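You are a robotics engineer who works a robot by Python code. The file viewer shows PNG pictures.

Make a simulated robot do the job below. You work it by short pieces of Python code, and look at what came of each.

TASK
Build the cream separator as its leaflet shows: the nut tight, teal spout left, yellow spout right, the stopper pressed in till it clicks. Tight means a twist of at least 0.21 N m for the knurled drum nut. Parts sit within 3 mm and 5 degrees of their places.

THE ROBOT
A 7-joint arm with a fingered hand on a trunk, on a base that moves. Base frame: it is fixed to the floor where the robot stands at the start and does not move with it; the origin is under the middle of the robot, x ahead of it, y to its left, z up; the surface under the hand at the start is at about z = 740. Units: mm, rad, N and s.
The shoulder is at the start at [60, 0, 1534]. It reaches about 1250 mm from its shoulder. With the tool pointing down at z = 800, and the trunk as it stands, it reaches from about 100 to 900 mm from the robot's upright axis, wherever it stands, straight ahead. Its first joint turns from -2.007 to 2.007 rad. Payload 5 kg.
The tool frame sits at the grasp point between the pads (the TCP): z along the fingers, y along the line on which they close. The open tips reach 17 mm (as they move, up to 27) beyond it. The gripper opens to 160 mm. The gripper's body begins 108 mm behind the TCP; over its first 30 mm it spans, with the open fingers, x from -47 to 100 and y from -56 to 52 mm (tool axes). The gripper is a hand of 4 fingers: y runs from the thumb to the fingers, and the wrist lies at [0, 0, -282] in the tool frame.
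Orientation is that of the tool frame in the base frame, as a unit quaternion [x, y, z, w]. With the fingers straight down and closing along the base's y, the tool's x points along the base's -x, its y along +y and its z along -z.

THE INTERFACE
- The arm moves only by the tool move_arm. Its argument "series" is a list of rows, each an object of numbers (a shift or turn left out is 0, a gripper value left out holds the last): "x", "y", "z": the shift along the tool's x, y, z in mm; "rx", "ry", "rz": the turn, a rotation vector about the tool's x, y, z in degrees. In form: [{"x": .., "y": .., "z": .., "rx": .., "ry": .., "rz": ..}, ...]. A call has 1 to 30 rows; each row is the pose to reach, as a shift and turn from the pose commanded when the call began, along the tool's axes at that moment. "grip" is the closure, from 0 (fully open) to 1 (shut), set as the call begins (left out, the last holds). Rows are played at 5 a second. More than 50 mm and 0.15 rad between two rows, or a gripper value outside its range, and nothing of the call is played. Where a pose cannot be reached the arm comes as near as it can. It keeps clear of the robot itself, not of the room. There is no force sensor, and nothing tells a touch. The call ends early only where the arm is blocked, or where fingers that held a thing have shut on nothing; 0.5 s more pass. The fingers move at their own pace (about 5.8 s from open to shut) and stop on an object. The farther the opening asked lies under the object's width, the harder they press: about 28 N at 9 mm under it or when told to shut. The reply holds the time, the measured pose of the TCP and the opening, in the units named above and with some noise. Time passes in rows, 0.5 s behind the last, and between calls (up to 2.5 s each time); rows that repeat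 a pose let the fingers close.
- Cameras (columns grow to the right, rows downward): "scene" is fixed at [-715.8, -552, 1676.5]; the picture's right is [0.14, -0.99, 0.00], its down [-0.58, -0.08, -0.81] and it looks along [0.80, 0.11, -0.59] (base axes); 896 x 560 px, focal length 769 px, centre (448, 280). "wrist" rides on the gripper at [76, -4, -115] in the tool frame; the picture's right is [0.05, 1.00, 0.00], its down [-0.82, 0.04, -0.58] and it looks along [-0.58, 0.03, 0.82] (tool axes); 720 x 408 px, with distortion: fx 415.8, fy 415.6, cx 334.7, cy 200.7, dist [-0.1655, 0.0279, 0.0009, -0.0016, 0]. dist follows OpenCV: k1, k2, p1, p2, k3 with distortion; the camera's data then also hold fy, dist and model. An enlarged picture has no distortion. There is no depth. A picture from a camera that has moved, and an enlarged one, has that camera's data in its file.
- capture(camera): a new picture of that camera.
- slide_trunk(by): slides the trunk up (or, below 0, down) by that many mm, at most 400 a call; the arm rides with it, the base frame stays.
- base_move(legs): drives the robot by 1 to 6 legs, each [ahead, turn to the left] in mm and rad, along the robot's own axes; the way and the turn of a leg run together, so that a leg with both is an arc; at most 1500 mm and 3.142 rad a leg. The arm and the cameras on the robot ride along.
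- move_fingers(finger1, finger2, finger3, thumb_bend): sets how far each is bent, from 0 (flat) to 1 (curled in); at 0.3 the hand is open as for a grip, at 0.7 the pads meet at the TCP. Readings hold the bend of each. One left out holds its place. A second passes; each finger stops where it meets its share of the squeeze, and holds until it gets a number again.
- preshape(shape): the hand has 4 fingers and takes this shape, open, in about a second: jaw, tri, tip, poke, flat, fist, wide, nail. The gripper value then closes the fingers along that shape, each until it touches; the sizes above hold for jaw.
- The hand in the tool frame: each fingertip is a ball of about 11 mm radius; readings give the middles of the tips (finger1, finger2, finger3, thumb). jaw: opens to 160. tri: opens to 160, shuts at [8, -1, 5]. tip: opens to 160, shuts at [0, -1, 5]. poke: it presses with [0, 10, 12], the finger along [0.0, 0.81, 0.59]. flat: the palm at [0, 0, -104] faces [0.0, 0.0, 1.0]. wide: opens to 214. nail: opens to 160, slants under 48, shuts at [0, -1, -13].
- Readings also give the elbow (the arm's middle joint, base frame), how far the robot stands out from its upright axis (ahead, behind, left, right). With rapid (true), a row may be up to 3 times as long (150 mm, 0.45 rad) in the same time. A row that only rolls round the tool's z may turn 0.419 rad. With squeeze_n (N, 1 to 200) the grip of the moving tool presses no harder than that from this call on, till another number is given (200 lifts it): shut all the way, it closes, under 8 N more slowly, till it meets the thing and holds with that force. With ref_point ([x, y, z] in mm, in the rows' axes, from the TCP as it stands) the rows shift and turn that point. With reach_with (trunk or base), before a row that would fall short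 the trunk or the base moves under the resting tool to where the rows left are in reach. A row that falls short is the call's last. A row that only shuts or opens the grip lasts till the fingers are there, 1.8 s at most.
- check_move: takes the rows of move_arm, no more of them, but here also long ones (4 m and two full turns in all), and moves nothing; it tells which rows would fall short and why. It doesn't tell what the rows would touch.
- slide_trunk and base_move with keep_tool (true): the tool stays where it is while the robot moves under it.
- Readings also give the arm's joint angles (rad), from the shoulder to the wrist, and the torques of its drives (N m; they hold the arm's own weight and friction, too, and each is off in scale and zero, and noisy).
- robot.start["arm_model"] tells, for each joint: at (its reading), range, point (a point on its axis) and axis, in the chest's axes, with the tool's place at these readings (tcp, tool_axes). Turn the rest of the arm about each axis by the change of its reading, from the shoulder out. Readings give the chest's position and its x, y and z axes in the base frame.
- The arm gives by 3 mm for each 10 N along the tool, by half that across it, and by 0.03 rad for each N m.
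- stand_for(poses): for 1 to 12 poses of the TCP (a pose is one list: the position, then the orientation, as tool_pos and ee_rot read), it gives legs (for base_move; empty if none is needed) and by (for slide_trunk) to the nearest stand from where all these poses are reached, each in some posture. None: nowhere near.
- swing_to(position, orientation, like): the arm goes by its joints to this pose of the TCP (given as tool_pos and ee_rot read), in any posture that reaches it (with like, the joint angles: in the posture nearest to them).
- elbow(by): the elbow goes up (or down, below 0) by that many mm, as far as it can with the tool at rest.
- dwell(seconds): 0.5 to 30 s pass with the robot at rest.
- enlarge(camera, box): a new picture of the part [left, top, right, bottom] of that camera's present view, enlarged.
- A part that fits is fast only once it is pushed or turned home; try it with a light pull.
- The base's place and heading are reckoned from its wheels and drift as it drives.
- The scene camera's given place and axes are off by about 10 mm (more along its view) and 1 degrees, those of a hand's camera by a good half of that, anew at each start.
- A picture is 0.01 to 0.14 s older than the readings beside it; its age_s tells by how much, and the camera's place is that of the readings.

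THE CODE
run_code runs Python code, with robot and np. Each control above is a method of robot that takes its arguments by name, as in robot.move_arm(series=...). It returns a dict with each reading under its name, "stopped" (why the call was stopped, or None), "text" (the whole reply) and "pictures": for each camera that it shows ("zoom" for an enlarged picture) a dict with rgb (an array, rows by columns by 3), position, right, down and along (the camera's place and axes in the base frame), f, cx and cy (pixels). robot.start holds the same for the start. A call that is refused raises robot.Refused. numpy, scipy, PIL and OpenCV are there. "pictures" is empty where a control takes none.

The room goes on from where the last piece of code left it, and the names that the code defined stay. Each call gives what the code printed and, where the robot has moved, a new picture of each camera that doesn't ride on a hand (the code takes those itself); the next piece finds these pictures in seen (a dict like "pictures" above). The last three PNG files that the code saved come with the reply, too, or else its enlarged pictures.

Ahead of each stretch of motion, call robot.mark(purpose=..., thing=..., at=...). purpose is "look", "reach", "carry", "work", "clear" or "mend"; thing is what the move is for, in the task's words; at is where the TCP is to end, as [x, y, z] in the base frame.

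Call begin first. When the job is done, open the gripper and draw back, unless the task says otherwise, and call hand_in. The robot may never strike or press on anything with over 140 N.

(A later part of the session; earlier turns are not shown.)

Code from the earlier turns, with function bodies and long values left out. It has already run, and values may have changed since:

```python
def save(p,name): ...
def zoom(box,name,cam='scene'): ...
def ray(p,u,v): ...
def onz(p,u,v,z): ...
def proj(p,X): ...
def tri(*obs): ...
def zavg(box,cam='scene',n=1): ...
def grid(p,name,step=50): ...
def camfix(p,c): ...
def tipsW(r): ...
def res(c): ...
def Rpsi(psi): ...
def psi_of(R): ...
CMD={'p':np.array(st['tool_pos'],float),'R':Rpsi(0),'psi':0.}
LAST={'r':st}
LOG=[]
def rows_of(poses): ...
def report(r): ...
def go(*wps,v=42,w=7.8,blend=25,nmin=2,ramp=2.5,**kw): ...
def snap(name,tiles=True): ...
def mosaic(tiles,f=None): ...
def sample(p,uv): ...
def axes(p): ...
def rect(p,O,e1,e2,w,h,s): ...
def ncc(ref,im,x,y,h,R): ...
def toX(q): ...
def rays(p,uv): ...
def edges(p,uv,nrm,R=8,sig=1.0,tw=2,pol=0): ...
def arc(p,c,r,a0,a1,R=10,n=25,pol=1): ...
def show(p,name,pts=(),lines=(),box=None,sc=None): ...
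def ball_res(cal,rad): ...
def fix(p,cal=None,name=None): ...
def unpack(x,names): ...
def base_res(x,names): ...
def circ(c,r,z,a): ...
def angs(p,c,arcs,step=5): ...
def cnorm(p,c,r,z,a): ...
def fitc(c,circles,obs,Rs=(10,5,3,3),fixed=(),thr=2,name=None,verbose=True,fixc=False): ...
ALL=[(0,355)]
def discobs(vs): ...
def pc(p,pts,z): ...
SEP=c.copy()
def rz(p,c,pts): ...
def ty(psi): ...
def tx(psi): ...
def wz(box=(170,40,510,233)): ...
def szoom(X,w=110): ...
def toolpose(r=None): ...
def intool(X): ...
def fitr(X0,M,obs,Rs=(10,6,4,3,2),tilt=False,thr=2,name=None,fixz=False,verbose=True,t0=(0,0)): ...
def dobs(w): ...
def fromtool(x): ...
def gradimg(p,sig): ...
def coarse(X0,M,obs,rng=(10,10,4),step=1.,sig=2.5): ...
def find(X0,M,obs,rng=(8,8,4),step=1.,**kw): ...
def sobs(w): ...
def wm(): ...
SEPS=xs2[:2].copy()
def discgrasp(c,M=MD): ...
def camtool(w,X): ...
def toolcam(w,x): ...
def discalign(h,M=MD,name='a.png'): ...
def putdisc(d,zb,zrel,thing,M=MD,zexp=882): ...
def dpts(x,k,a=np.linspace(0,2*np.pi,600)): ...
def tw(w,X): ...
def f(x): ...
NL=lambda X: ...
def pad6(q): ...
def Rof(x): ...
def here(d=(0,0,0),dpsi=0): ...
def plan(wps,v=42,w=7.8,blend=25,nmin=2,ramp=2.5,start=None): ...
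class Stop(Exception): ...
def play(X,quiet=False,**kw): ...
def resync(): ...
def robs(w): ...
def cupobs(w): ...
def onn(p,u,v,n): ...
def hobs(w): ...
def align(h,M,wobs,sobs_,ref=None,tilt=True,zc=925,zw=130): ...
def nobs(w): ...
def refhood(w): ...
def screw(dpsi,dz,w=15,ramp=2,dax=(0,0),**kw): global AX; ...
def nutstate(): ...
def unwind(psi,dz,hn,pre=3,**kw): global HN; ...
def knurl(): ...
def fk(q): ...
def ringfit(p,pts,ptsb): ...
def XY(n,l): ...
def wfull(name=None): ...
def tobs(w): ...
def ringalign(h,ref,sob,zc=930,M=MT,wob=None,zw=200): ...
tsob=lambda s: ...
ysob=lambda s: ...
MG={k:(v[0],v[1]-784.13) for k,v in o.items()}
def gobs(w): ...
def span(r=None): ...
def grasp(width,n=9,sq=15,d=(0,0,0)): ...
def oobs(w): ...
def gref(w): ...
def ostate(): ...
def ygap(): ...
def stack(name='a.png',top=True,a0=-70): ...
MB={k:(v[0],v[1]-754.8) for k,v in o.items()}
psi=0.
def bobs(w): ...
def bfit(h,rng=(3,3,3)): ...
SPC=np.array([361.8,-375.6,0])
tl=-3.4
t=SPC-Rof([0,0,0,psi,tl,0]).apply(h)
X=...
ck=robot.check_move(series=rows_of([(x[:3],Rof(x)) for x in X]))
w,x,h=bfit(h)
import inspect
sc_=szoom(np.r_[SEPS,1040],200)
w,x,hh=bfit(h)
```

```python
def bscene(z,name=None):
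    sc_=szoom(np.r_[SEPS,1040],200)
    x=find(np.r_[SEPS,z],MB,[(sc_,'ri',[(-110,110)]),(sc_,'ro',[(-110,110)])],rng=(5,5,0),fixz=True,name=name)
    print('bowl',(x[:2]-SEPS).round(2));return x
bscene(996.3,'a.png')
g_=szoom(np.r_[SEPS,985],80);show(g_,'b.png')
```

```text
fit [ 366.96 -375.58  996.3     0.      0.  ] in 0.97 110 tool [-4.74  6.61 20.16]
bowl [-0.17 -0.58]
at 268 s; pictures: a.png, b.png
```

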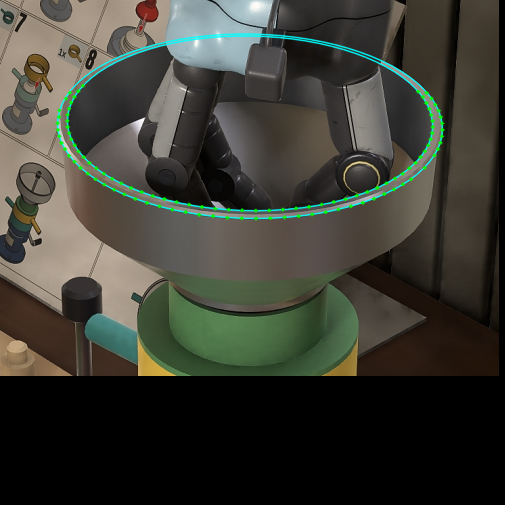

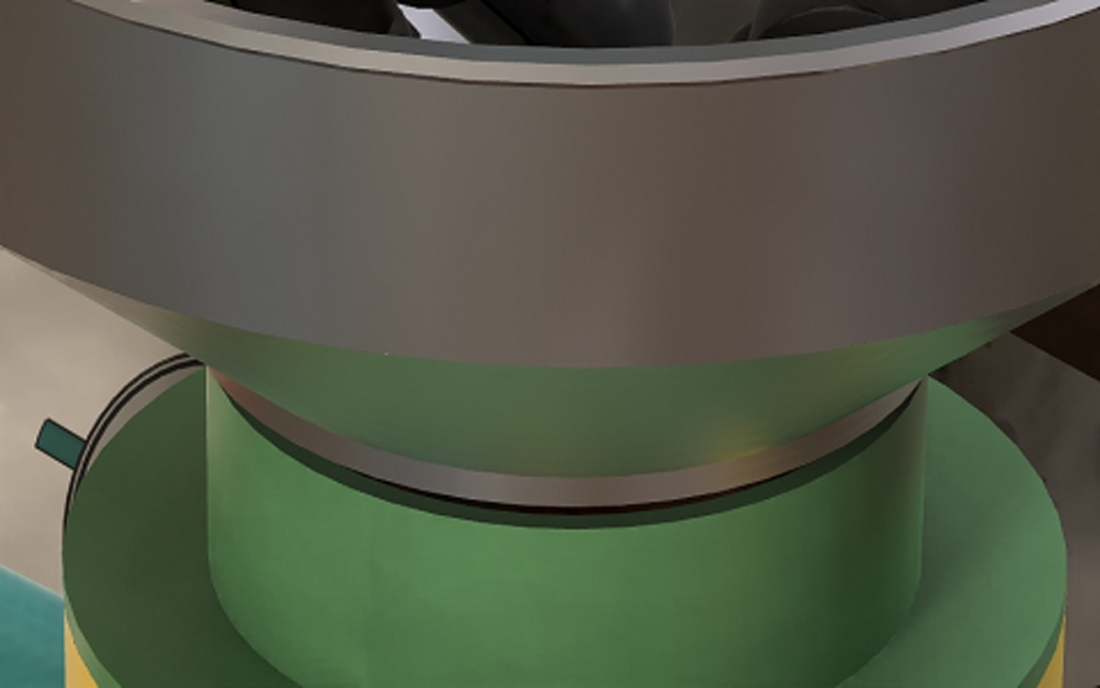

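```python
go(here((-1.7,2.1,-2)),v=2)
w,x,hh=bfit(h)
bscene(994.4)
s,o=stack('c.png',top=False)
```

```text
t 268.2 pos [360.9, -380.9, 1015.2] err [1.2 0.5 2.7] roterr [0.27 0.1  0.35] open 23.4 stopped None
  tips [[29.3, 8.7, 4.7], [0.2, 25.4, 8.1], [-30.4, 10.2, 4.9], [-0.5, -14.8, 4.9]] bend [0.71, 0.62, 0.71, 0.69] 
  q [1.159, 0.696, 0.269, 2.22, -0.435, 0.326, -2.105] tau [0.8, -38.5, 3.69, -5.48, -0.08, 0.34, -0.35] chest [0.8, -0.0, 1368.7]
fit [ 359.6  -374.33  993.36   -0.03    0.41] in 0.98 196 tool [ 1.22  5.16 22.22]
in hand [-0.3126  5.1599 21.4273]
fit [ 366.69 -372.57  994.4     0.      0.  ] in 0.91 111 tool [-5.88  6.95 21.28]
bowl [-0.44  2.44]
blue/teal [ 0.12 -0.78] 0.79
yellow bottom [ 0.26 -0.83] 0.87
green [-0.16  0.07] 0.17
at 268 s; pictures: scene, b.png, a.png, c.png
```

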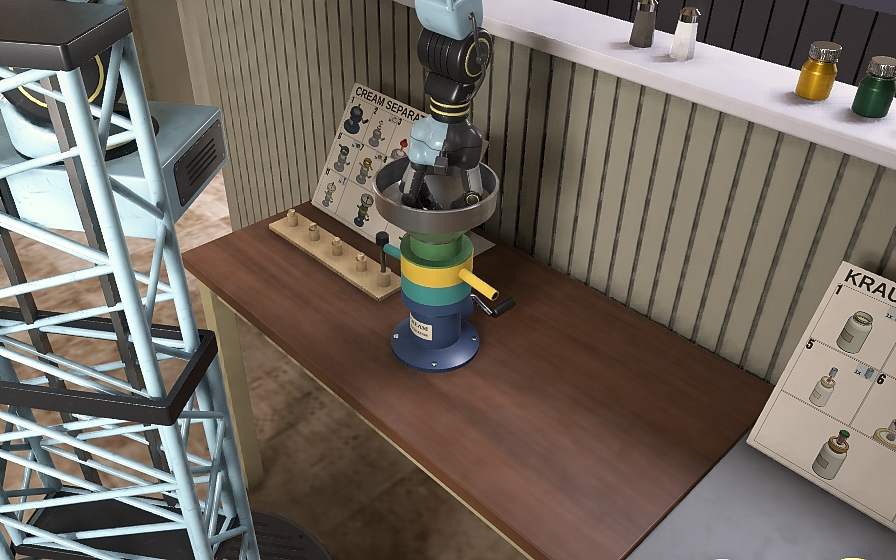

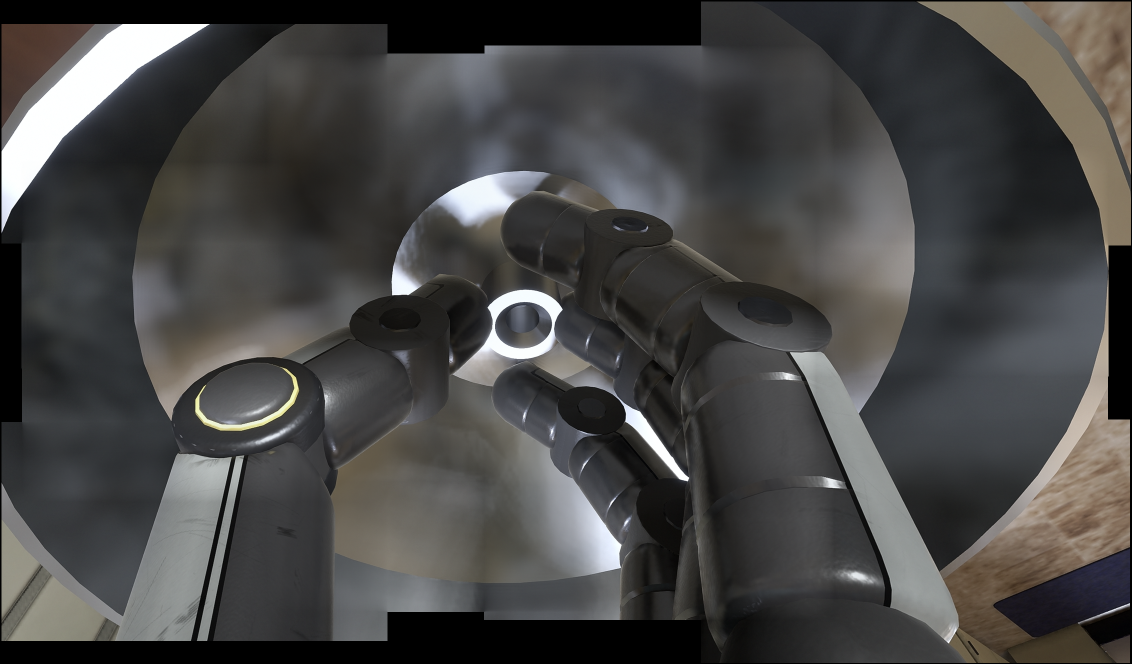

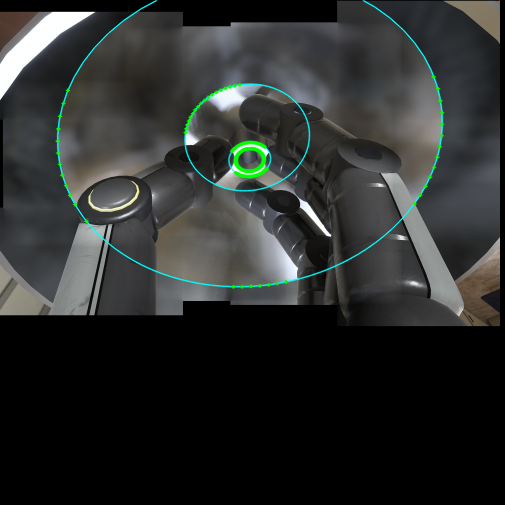

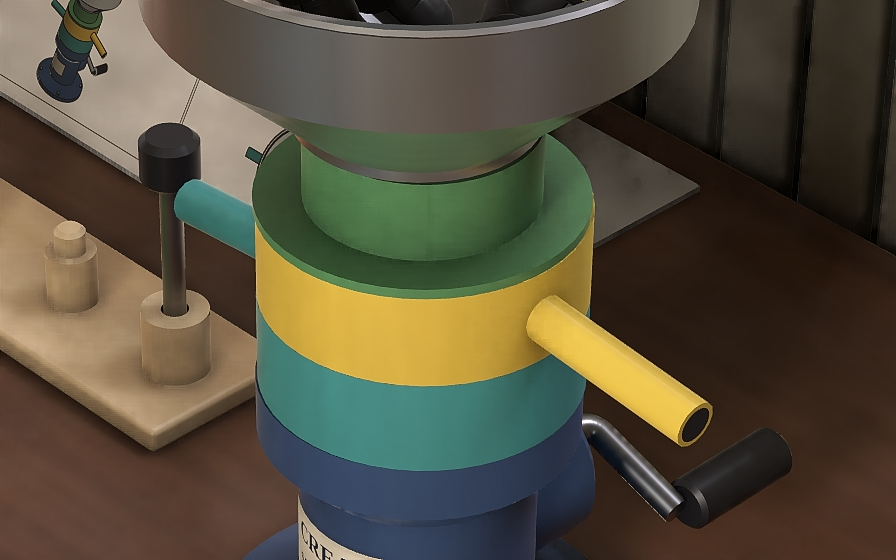

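```python
go(here((1.1,-1.6,-1)),here((1.1,-1.6,-4)),v=1.5,blend=1)
w,x,hh=bfit(h)
bscene(992.4)
s,o=stack('c.png',top=False)
g_=szoom(np.r_[SEPS,985],80);show(g_,'b.png')
```

```text
t 269.5 pos [360.7, -383.4, 1010.2] err [-0.1 -0.4  1.7] roterr [ 0.27 -0.01  0.34] open 23.3 stopped None
  tips [[29.3, 8.7, 4.7], [0.2, 25.4, 8.1], [-30.4, 10.2, 4.9], [-0.5, -14.8, 4.9]] bend [0.71, 0.62, 0.71, 0.69] 
  q [1.159, 0.705, 0.267, 2.211, -0.436, 0.325, -2.105] tau [1.55, -36.27, 4.04, -3.95, -0.03, 0.46, -0.3] chest [0.7, 0.2, 1368.8]
fit [ 359.84 -377.05  991.21    0.09   -0.21] in 0.98 194 tool [ 0.83  5.12 19.36]
in hand [-0.4694  5.2719 21.0561]
fit [ 364.98 -375.39  992.4     0.      0.  ] in 0.99 111 tool [-4.32  6.83 18.28]
bowl [-2.15 -0.38]
blue/teal [ 0.13 -0.78] 0.79
yellow bottom [ 0.29 -0.62] 0.68
green [-0.14  0.47] 0.49
at 270 s; pictures: scene, a.png, c.png, b.png
```

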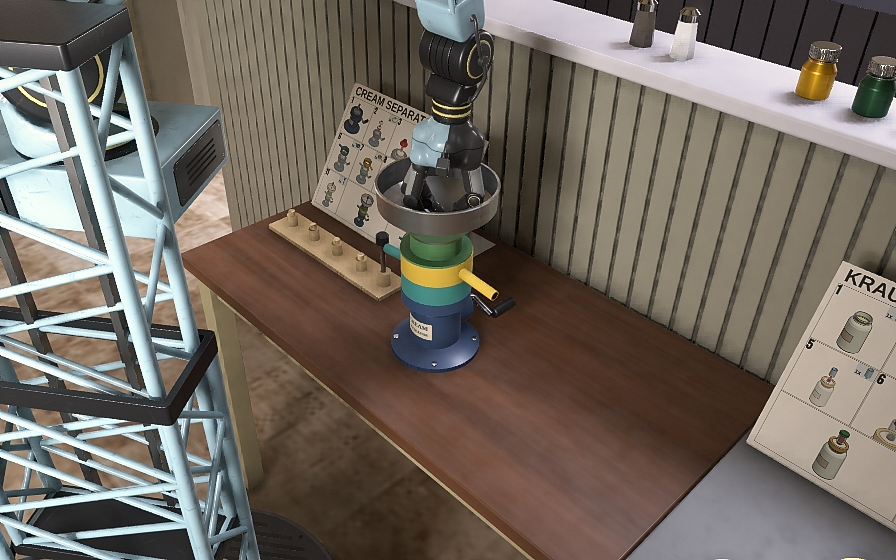

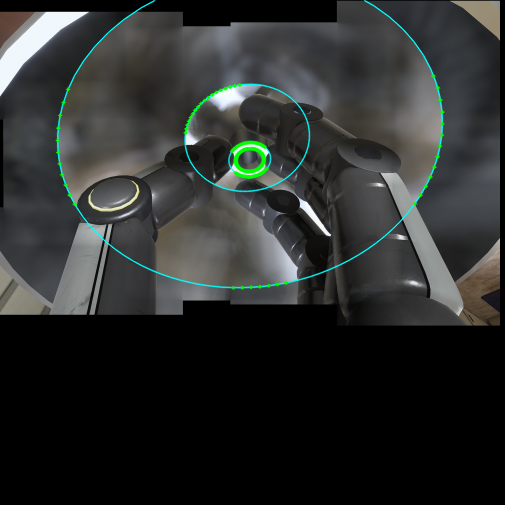

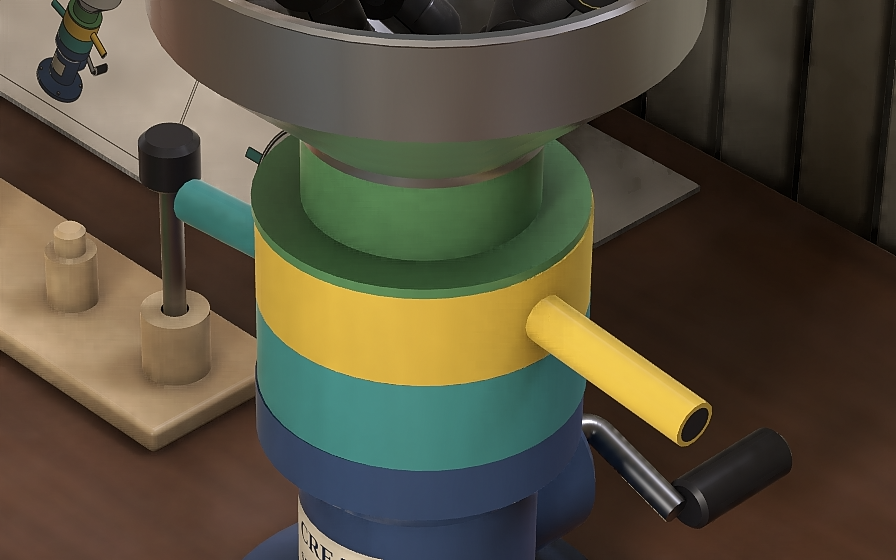

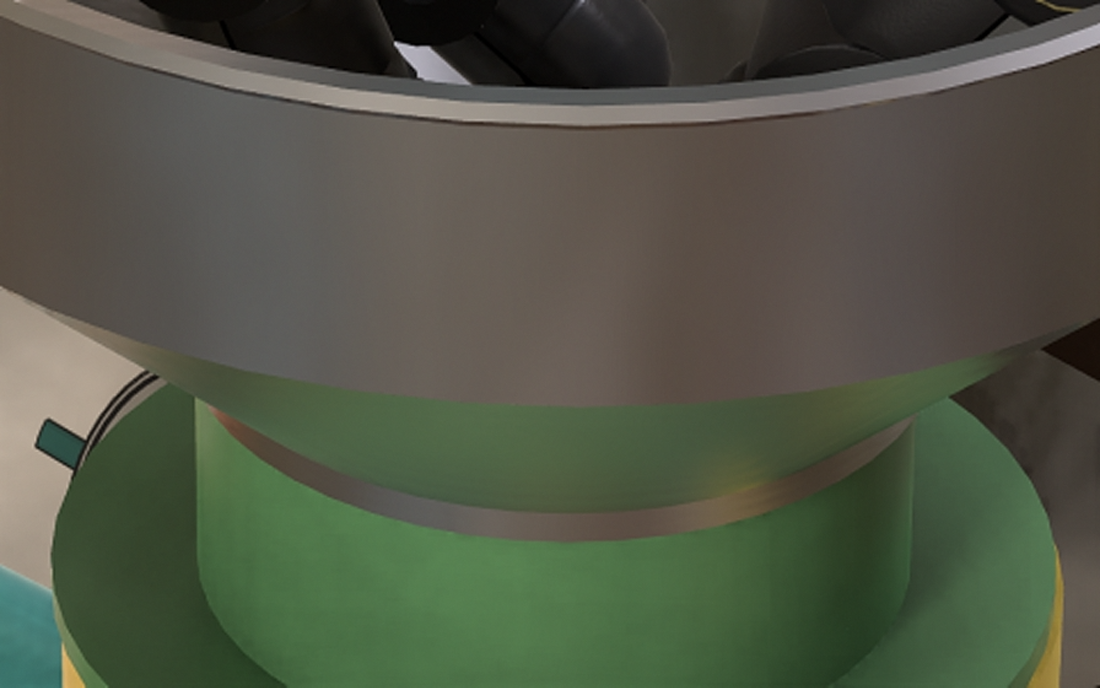

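```python
print(MG)
g_=szoom(np.r_[SEPS,985],110)
for r_ in (44,45,46):
    x=find(np.r_[SEPS,987.4],{'p':(r_,0)},[(g_,'p',[(-62,62)])],rng=(4,4,0),step=.5,Rs=(3,2,2),fixz=True,name='a.png');print(r_,x[:2]-SEPS)
c,o=fitc(x[:2],{'p':[46,987.4]},[(g_,'p',[(-66,66)])],fixed=('z',),Rs=(3,2,2));print(c-SEPS)
bscene(991.4)
```

```text
{'t': (np.float64(43.57634386465898), np.float64(0.005452238582165592)), 'ti': (np.float64(40.482332517555136), np.float64(-0.009528208250685566)), 'ft': (np.float64(61.4400967055226), np.float64(-31.650917500474065)), 'fb': (np.float64(61.33304053425263), np.float64(-35.7778083945517))}
fit [ 364.88 -375.53  987.4     0.      0.  ] in 0.84 31 tool [-4.22  6.37 23.26]
44 [-2.2514 -0.5227]
fit [ 365.93 -375.4   987.4     0.      0.  ] in 0.97 34 tool [-5.27  6.5  23.26]
45 [-1.1978 -0.389 ]
fit [ 367.12 -375.25  987.4     0.      0.  ] in 1.0 34 tool [-6.47  6.64 23.27]
46 [-0.0047 -0.2392]
c [ 366.57 -375.3 ] {'p': [45.53, 987.4]} med 0.19 in 1.0
[-0.5592 -0.2911]
fit [ 366.57 -375.12  991.4     0.      0.  ] in 0.94 109 tool [-5.92  7.02 19.29]
bowl [-0.56 -0.11]
at 270 s; pictures: a.png
```

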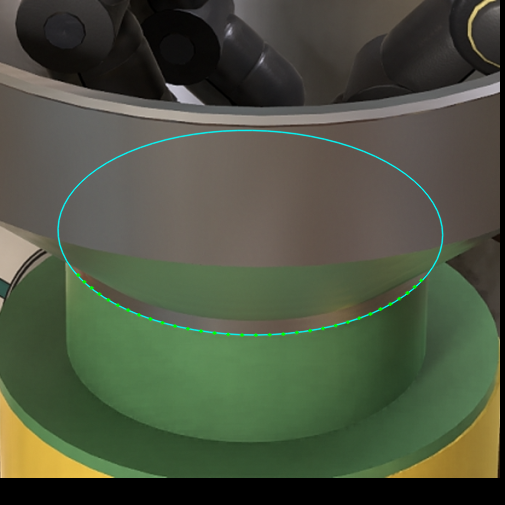

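```python
st=szoom(np.r_[515,-244,815],110);show(st,'a.png')
print(st['rgb'].shape, tx(-20),ty(-20))
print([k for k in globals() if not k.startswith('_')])
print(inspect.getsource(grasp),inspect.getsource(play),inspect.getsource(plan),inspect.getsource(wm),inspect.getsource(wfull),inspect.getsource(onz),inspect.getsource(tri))
lf=szoom(np.r_[660,-200,830],70);
lf=robot.enlarge(camera='scene',box=[330,180,410,230]);save(lf['pictures']['zoom'],'b.png')
```

```text
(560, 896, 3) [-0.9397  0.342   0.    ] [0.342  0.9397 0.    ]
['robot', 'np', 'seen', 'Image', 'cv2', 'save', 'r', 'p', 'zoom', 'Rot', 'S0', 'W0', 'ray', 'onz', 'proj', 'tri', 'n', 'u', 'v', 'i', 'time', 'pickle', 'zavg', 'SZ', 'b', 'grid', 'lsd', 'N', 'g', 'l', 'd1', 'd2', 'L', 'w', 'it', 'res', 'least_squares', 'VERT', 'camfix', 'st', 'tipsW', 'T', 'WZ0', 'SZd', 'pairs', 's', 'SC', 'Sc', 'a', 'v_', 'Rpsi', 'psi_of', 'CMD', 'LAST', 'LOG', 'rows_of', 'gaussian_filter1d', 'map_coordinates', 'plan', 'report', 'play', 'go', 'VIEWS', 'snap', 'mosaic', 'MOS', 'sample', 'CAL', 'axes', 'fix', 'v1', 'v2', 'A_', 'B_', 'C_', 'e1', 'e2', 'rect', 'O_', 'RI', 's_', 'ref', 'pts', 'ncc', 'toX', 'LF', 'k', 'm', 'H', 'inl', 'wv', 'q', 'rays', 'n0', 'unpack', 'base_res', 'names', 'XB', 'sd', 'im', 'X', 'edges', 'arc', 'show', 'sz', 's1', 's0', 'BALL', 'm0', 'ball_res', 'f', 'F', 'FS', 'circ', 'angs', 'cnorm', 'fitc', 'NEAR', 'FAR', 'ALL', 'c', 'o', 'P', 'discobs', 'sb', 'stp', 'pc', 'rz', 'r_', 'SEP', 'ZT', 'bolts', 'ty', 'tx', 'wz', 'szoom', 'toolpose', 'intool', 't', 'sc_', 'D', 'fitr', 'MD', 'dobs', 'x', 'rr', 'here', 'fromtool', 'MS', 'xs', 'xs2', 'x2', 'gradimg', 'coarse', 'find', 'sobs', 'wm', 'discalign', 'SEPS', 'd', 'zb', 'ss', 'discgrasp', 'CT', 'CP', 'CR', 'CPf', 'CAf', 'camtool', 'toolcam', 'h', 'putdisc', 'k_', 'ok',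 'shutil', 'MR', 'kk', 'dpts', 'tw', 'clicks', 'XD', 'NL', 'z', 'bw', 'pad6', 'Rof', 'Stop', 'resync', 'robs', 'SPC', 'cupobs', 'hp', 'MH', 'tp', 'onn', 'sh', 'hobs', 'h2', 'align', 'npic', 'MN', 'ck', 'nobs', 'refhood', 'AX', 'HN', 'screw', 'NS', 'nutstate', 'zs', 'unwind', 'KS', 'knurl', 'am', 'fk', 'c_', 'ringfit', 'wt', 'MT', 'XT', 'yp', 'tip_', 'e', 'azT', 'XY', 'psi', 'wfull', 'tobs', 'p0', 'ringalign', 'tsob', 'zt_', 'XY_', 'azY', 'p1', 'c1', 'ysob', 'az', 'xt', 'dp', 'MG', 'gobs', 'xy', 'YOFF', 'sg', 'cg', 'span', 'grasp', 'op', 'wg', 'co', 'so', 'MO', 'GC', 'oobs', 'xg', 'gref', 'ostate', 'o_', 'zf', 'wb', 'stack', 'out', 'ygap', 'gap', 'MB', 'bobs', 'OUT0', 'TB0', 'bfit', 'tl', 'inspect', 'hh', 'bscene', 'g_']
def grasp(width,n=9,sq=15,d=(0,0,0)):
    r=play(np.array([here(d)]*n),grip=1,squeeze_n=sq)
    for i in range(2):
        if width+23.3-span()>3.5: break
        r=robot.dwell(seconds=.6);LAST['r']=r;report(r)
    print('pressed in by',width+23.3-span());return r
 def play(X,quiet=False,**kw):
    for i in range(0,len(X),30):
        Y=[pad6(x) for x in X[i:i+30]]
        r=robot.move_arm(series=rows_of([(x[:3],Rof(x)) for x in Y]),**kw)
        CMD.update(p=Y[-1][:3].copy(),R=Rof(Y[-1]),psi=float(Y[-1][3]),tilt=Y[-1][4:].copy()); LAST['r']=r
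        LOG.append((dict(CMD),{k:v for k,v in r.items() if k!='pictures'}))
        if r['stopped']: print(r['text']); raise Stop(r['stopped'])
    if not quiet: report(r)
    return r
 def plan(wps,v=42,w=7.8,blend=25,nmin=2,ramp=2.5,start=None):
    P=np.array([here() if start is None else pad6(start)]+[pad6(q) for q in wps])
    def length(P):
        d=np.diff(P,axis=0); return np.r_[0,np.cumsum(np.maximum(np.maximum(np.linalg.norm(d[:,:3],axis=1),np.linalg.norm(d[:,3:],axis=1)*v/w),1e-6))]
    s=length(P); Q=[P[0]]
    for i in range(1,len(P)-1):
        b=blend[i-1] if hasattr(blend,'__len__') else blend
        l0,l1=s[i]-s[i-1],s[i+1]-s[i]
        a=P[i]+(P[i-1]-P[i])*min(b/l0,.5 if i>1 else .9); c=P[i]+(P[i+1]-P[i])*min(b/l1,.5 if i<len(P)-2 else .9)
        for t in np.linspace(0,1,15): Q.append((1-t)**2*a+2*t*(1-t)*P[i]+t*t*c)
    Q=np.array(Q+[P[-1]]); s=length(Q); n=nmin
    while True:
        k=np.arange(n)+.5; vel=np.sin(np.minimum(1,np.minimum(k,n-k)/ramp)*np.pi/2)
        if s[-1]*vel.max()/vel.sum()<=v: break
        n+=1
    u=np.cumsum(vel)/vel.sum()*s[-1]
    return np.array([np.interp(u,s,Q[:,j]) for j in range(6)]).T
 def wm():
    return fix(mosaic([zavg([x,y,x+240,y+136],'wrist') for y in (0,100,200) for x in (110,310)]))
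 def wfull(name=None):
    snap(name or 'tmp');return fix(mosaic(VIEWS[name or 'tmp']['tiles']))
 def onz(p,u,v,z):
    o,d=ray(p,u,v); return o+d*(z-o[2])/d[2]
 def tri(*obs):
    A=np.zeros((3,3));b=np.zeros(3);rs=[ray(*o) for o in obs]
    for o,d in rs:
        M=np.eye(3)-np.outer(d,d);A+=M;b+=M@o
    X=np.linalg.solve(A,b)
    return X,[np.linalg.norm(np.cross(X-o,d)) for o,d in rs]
at 270 s; pictures: a.png, b.png
```

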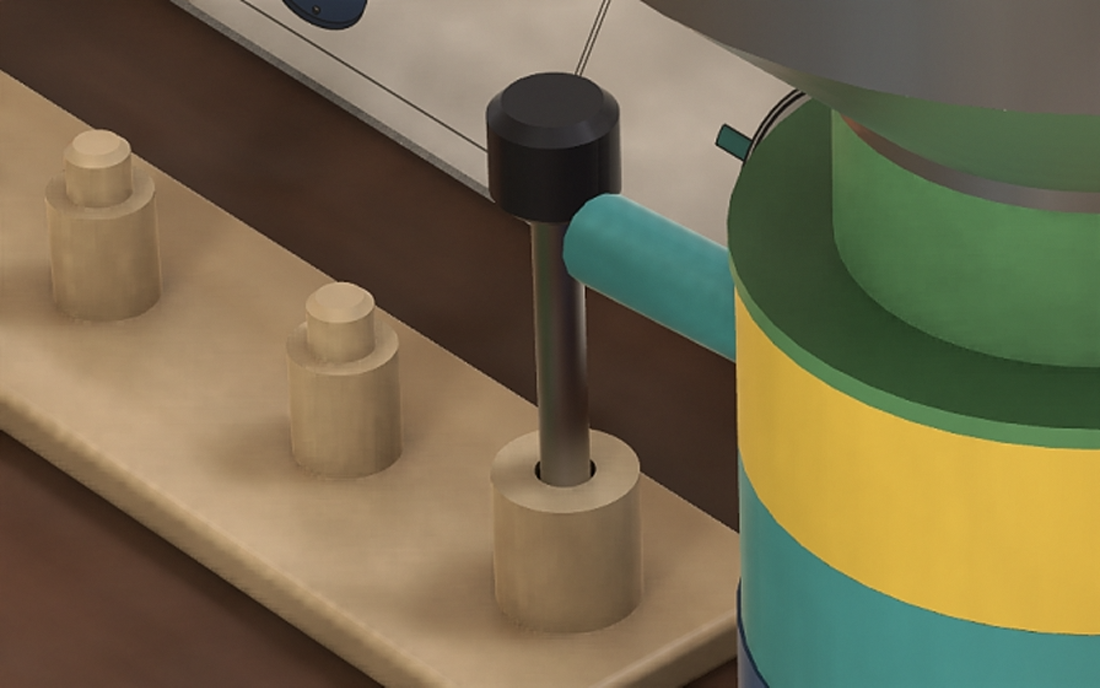

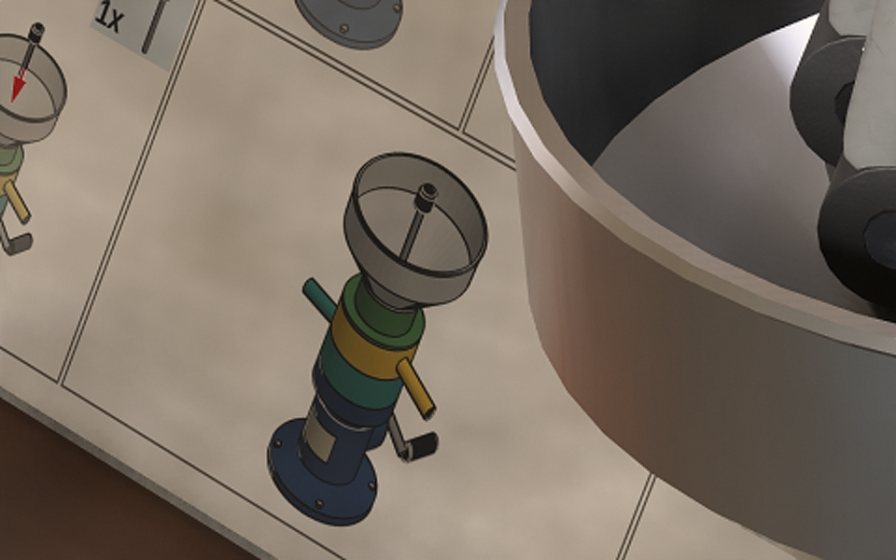

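```python
k=896/1100
ch,oh=fitc(onz(st,565*k,470*k,783.7),{'t':[15,783.7]},[(st,'t',[(-130,130)])],fixed=('z',),Rs=(5,3,2),thr=1)
print(rz(st,ch,np.array([[502,100],[553,127],[604,100],[553,73]])*k),rz(st,ch,np.array([[487,113],[553,148],[620,113]])*k),rz(st,ch,np.array([[489,187],[553,223],[622,187]])*k),rz(st,ch,np.array([[496,590],[570,631],[643,590]])*k))
seen_=set()
for c_,r_ in LOG:
    key=(r_.get('shape'),round(r_['opening']/3))
    if r_.get('shape') in('tri','tip') and key not in seen_: seen_.add(key);print(r_['t'],r_['shape'],r_['opening'],r_['fingertips'])
def chk(*wps):
    print(robot.check_move(series=rows_of([(pad6(x)[:3],Rof(pad6(x))) for x in wps]))['text'])
chk((361,-383,1120,0),(511,-243,1120,-15),(511,-243,860,-15),(511,-243,1215,-15),(362,-376,1215,-15),(362,-376,1100,-15))
```

```text
c [ 517.37 -244.52] {'t': [14.89, 783.7]} med 0.04 in 1.0
[  9.79 870.85] [ 12.8  868.03] [ 12.89 850.94] [ 14.79 754.62]
133.7 tip 42.8 [[29.7, 123.8, -15.2], [-0.4, 30.4, 6.3], [-28.8, 124.5, -14.3], [0.4, -34.1, 4.1]]
136.2 tip 28.2 [[30.5, 98.4, 3.8], [-0.1, 22.7, 4.8], [-30.2, 98.7, 3.4], [-0.8, -25.1, 2.9]]
150.7 tri 37.4 [[29.7, 29.6, 6.2], [0.0, 28.6, 6.6], [-30.2, 124.6, -14.4], [-0.2, -32.1, 3.5]]
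152.4 tri 19.1 [[30.7, 15.6, 6.3], [0.6, 19.4, 6.1], [-29.9, 121.5, -11.9], [0.1, -23.2, 4.1]]
231.4 tip 29.1 [[29.8, 123.8, -15.3], [-0.2, 26.3, 6.2], [-29.9, 122.3, -12.9], [-0.1, -28.2, 3.6]]
232.9 tip 24.5 [[29.3, 124.6, -15.2], [-0.3, 22.4, 6.0], [-30.4, 121.1, -12.0], [0.3, -22.8, 3.6]]
235.2 tip 10.1 [[30.0, 99.4, 2.0], [0.2, 17.5, 7.1], [-30.4, 99.9, 2.5], [0.1, -17.3, 3.3]]
241.6 tip 11.8 [[30.0, 99.4, 2.0], [0.4, 15.7, 7.0], [-30.4, 99.9, 2.5], [-0.2, -17.7, 2.3]]
245.5 tip 22.3 [[29.6, 122.4, -12.3], [-0.4, 22.0, 5.7], [-29.8, 123.6, -14.5], [-0.7, -24.3, 4.2]]
every row is in reach
fingertips at the last pose, as now bent (base frame): [[336.0, -361.0, 1097.0], [370.0, -352.0, 1095.0], [394.0, -376.0, 1097.0], [359.0, -391.0, 1097.0]]
at 270 s; pictures: scene
```

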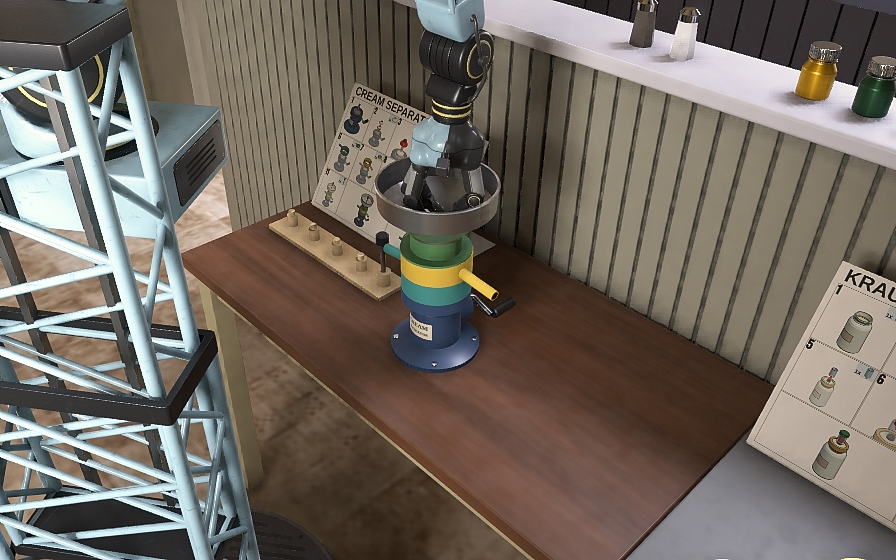

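```python
robot.mark(purpose='clear',thing='milk bowl',at=[361,-383,1105])
r=robot.move_fingers(finger2=.57,thumb_bend=.63);LAST['r']=r;report(r)
assert span()>56
robot.mark(purpose='reach',thing='stopper',at=[513.5,-243.5,905])
X=plan([(361,-383,1118,0,tl,0),(513.5,-243.5,1118,-20,tl,0),(513.5,-243.5,905,-20,tl,0)],v=36,blend=[35,40])
i0=int(np.argmax(X[:,2]>1085))+1
print(X.round(0),i0)
play(X[:i0]);play(X[i0:],grip=.71,squeeze_n=200)
w=wm();show(w,'a.png')
bscene(991.4);s,o=stack('c.png',top=False)
```

```text
t 271.0 pos [361.9, -385.7, 1012.1] err [ 1.1 -2.7  3.6] roterr [-0.31  0.1   0.35] open 30.3 stopped None
  tips [[29.3, 8.7, 4.7], [0.8, 37.9, 6.9], [-30.4, 10.2, 4.9], [-0.1, -25.4, 4.7]] bend [0.71, 0.56, 0.71, 0.65] 
  q [1.147, 0.7, 0.257, 2.217, -0.442, 0.314, -2.096] tau [0.89, -33.78, 4.42, -3.65, 0.09, 0.27, -0.32] chest [0.4, 0.1, 1368.8]
[[ 361. -383. 1019.    0.   -3.    0.]
 [ 361. -383. 1048.    0.   -3.    0.]
 [ 361. -383. 1083.   -0.   -3.    0.]
 [ 371. -373. 1113.   -1.   -3.    0.]
 [ 397. -350. 1118.   -5.   -3.    0.]
 [ 423. -326. 1118.   -8.   -3.    0.]
 [ 449. -303. 1118.  -12.   -3.    0.]
 [ 475. -279. 1118.  -15.   -3.    0.]
 [ 500. -256. 1114.  -18.   -3.    0.]
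 [ 513. -244. 1085.  -20.   -3.    0.]
 [ 514. -244. 1050.  -20.   -3.    0.]
 [ 514. -244. 1015.  -20.   -3.    0.]
 [ 514. -244.  980.  -20.   -3.    0.]
 [ 514. -244.  944.  -20.   -3.    0.]
 [ 514. -244.  916.  -20.   -3.    0.]
 [ 514. -244.  905.  -20.   -3.    0.]] 4
t 272.5 pos [371.8, -372.7, 1115.3] err [0.4 0.7 2. ] roterr [0.16 0.04 0.11] open 31.5 stopped None
  tips [[29.3, 8.7, 4.7], [0.8, 37.9, 6.9], [-30.4, 10.2, 4.9], [0.8, -27.3, 4.3]] bend [0.71, 0.56, 0.71, 0.63] 
  q [1.251, 0.508, 0.412, 2.232, -0.328, 0.508, -2.136] tau [0.78, -32.4, 3.73, -8.48, -0.08, 0.22, -0.41] chest [0.7, 0.2, 1368.7]
t 275.3 pos [514.5, -242.3, 906.0] err [1.  1.2 1. ] roterr [ 0.    0.14 -0.05] open 46.1 stopped None
  tips [[30.1, 34.0, 6.2], [-0.4, 33.6, 6.9], [-30.4, 33.1, 6.6], [0.0, -36.0, 3.5]] bend [0.58, 0.59, 0.59, 0.59] 
  q [0.635, 0.92, 0.126, 2.11, -0.325, 0.136, -1.456] tau [0.71, -41.24, 2.6, -3.28, -0.05, 0.09, -0.31] chest [0.7, 0.4, 1368.7]
fit [ 366.74 -375.13  991.4     0.      0.  ] in 0.95 109 tool [  93.45 -170.15  -95.31]
bowl [-0.38 -0.12]
blue/teal [ 0.12 -0.78] 0.79
yellow bottom [ 0.34 -0.64] 0.72
green [0.01 0.45] 0.45
at 275 s; pictures: scene, a.png, c.png
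```

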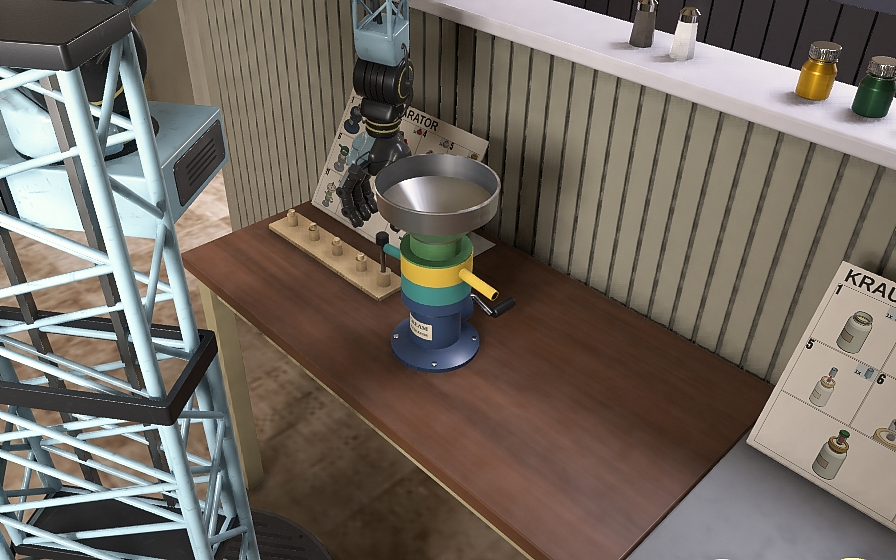

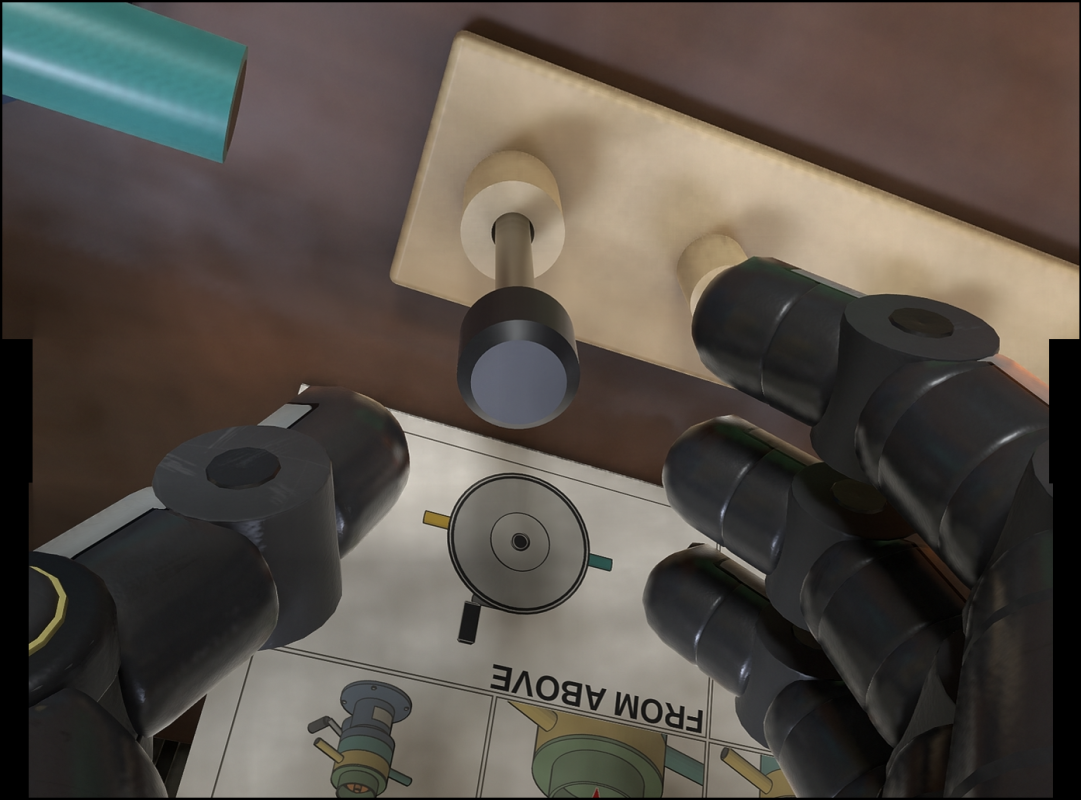

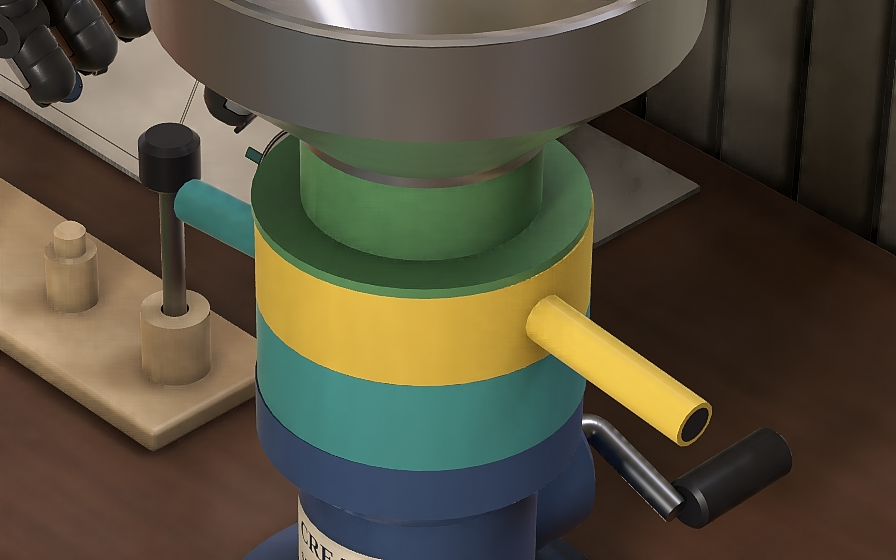

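```python
MK={'t':(9.85,0),'c':(12.9,-3),'b':(12.9,-20)}
kobs=lambda w:[(w,'t',ALL),(w,'b',[(-70,70)]),(w,'c',[(100,260)])]
xk=find([513,-244,869],MK,kobs(w),name='a.png')
xh=find([513,-244,782],{'t':(14.89,0)},[(w,'t',[(-120,120)])],name='b.png')
print(camtool(w,xk[:3]), toolcam(w,np.array([0,-1.2,5.2])))
k=w['rgb'].shape[1]/1081
print(tri((w,518.5*k,382*k),(st,553*896/1100,100*896/1100)))
```

```text
fit [ 513.03 -245.26  869.86    0.      0.  ] in 1.0 169 tool [ 0.28 -5.39 35.89]
fit [ 513.08 -245.23  782.51    0.      0.  ] in 1.0 63 tool [  0.05 -10.46 123.09]
[-0.5013 -4.9763 36.8892] [ 513.2343 -243.2958  901.7236]
(array([ 510.6564, -245.4201,  874.5699]), [np.float64(0.9883721440997716), np.float64(0.9883721440998248)])
at 275 s; pictures: a.png, b.png
```

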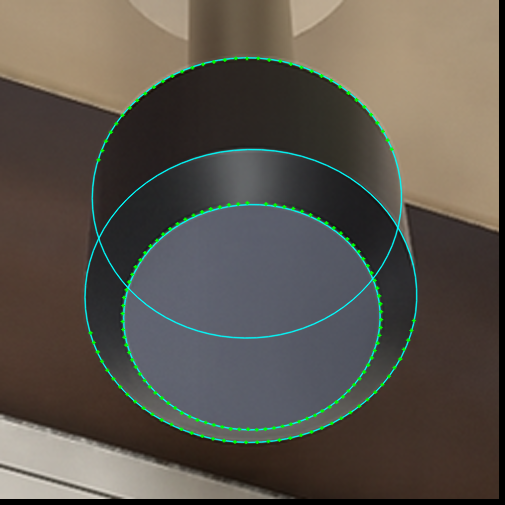

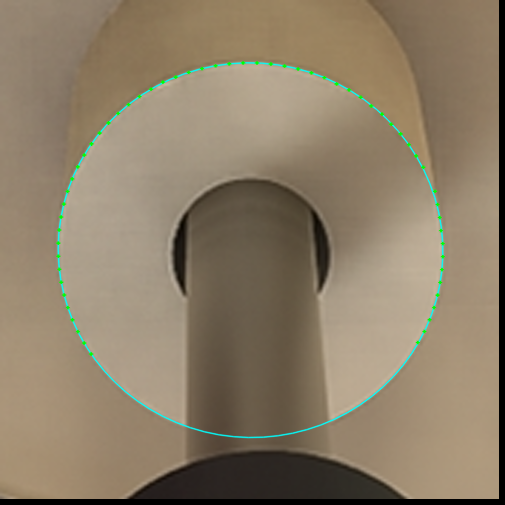

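```python
for c_,r_ in LOG[-16:]:
    print(r_['t'],c_['p'].round(1),r_['shape'],r_['opening'],r_['bend'],r_['fingertips'][1],r_['fingertips'][3])
```

```text
241.6 [ 361.9 -375.6  993. ] tip 11.8 [0.23, 0.67, 0.23, 0.67] [0.4, 15.7, 7.0] [-0.2, -17.7, 2.3]
242.6 [ 361.5 -374.9  983.4] tip 11.9 [0.23, 0.67, 0.23, 0.67] [-0.4, 16.5, 6.3] [-0.2, -17.7, 2.3]
245.5 [ 361.2 -374.6 1029.4] tip 22.3 [0.03, 0.64, 0.02, 0.65] [-0.4, 22.0, 5.7] [-0.7, -24.3, 4.2]
248.3 [ 362.7 -376.5  939. ] jaw 140.3 [0.35, 0.35, 0.35, 0.35] [-0.6, 80.2, 6.7] [0.2, -81.2, 5.3]
249.8 [ 367.8 -382.4  939. ] jaw 138.3 [0.35, 0.35, 0.35, 0.35] [-0.6, 81.2, 5.2] [0.1, -81.5, 4.2]
254.8 [ 142.8 -662.3  801. ] jaw 39.1 [0.6, 0.6, 0.6, 0.6] [-0.3, 30.3, 6.3] [-0.4, -32.3, 3.6]
257.2 [ 142.8 -661.7  779. ] fingers 35.5 [0.71, 0.6, 0.71, 0.6] [-0.3, 30.3, 6.3] [-0.4, -32.3, 3.6]
258.1 [ 142.8 -661.7  770. ] fingers 35.5 [0.71, 0.6, 0.71, 0.6] [-0.3, 30.3, 6.3] [-0.4, -32.3, 3.6]
258.5 [ 142.8 -661.7  768.9] fingers 35.5 [0.71, 0.6, 0.71, 0.6] [-0.3, 30.3, 6.3] [-0.4, -32.3, 3.6]
261.0 [ 142.8 -661.7  784.9] fingers 23.3 [0.71, 0.62, 0.71, 0.69] [0.2, 25.4, 8.1] [-0.5, -14.8, 4.9]
266.2 [ 361.4 -382.  1025. ] fingers 23.4 [0.71, 0.62, 0.71, 0.69] [0.2, 25.4, 8.1] [-0.5, -14.8, 4.9]
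267.5 [ 361.4 -383.5 1014.5] fingers 23.4 [0.71, 0.62, 0.71, 0.69] [0.2, 25.4, 8.1] [-0.5, -14.8, 4.9]
268.2 [ 359.7 -381.4 1012.5] fingers 23.4 [0.71, 0.62, 0.71, 0.69] [0.2, 25.4, 8.1] [-0.5, -14.8, 4.9]
269.5 [ 360.8 -383.  1008.5] fingers 23.3 [0.71, 0.62, 0.71, 0.69] [0.2, 25.4, 8.1] [-0.5, -14.8, 4.9]
272.5 [ 371.4 -373.4 1113.3] fingers 31.5 [0.71, 0.56, 0.71, 0.63] [0.8, 37.9, 6.9] [0.8, -27.3, 4.3]
275.3 [ 513.5 -243.5  905. ] jaw 46.1 [0.58, 0.59, 0.59, 0.59] [-0.4, 33.6, 6.9] [0.0, -36.0, 3.5]
at 275 s; pictures: none, as the robot has not moved
```

```python
robot.mark(purpose='reach',thing='stopper',at=[513.3,-245.5,862.2])
go(here((-.2,-2.0,-42.8)),v=14)
r=robot.move_fingers(finger2=.70,thumb_bend=.675);LAST['r']=r;report(r);print(25.8+23.3-span())
w=wm();show(w,'b.png')
xk=find([513,-245,870],MK,[(w,'t',ALL),(w,'b',[(-50,50)]),(w,'c',[(130,230)])],name='a.png');print(camtool(w,xk[:3]))
```

```text
t 276.6 pos [513.4, -246.0, 861.8] err [ 0.1 -0.5 -0.4] roterr [ 0.    0.14 -0.05] open 46.1 stopped None
  tips [[30.1, 34.0, 6.2], [-0.4, 33.6, 6.9], [-30.4, 33.1, 6.6], [0.0, -36.0, 3.5]] bend [0.58, 0.59, 0.59, 0.59] 
  q [0.618, 1.007, 0.101, 2.07, -0.337, 0.086, -1.449] tau [0.91, -43.62, 2.52, -2.45, 0.05, 0.13, -0.34] chest [0.8, 0.2, 1368.7]
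t 277.9 pos [512.6, -245.6, 864.4] err [-0.7 -0.1  2.2] roterr [-0.    0.13  0.06] open 46.5 stopped None
  tips [[30.1, 34.0, 6.2], [0.6, 21.7, 9.6], [-30.4, 33.1, 6.6], [-1.3, -19.4, 5.3]] bend [0.58, 0.63, 0.59, 0.67] 
  q [0.62, 1.005, 0.101, 2.07, -0.337, 0.086, -1.449] tau [2.08, -41.83, 2.27, -2.49, -0.09, 0.24, -0.43] chest [0.7, 0.3, 1368.7]
7.732017211374696
fit [ 515.12 -242.63  869.55    0.      0.  ] in 0.77 125 tool [-1.34  3.94 -4.93]
[-0.1403  3.4214 -5.3536]
at 278 s; pictures: scene, b.png, a.png
```

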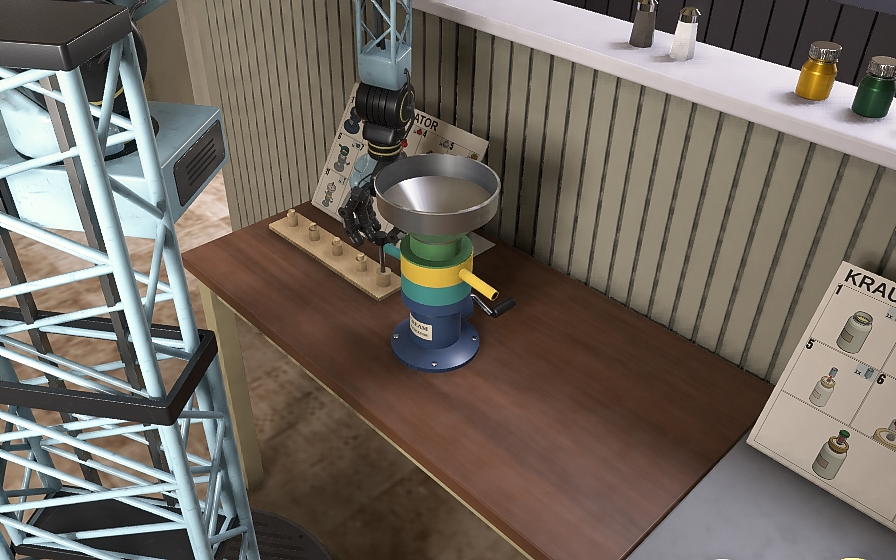

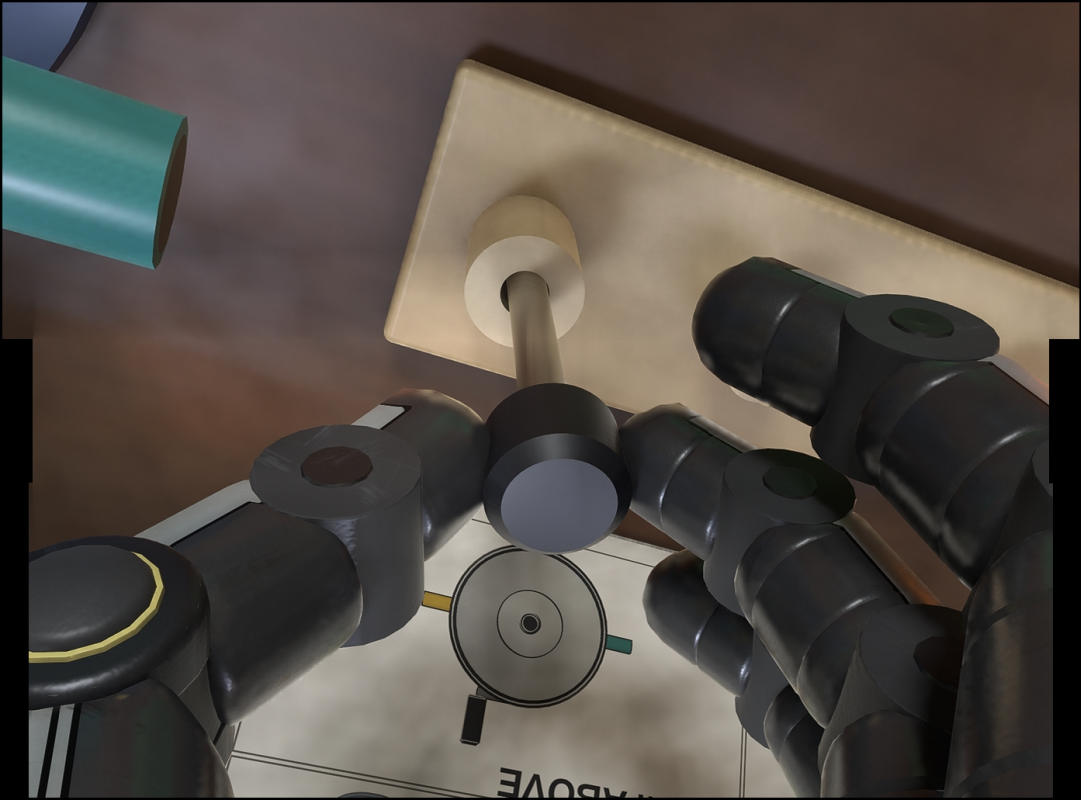

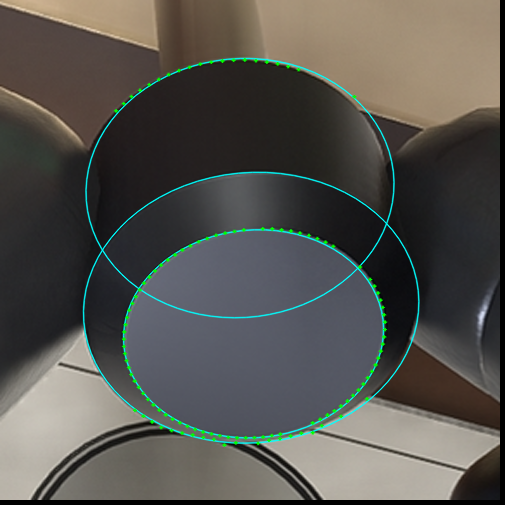

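```python
robot.mark(purpose='carry',thing='stopper',at=[362,-376,1140])
d=-2.2*ty(-20)
go(here(d+[0,0,4]),here(d*.3+[0,0,45]),v=8,blend=3)
w=wm();show(w,'b.png')
st2=szoom(np.r_[515,-244,845],130);show(st2,'a.png')
```

```text
t 279.8 pos [513.4, -247.6, 908.6] err [ 0.3 -1.5  1.4] roterr [ 0.    0.14 -0.05] open 42.4 stopped None
  tips [[30.1, 34.0, 6.2], [0.0, 25.2, 10.2], [-30.4, 33.1, 6.6], [0.4, -15.0, 3.4]] bend [0.58, 0.61, 0.59, 0.68] 
  q [0.644, 0.916, 0.129, 2.11, -0.34, 0.14, -1.449] tau [1.97, -42.15, 3.0, -3.32, -0.07, 0.06, -0.31] chest [0.8, 0.2, 1368.7]
at 280 s; pictures: scene, b.png, a.png
```

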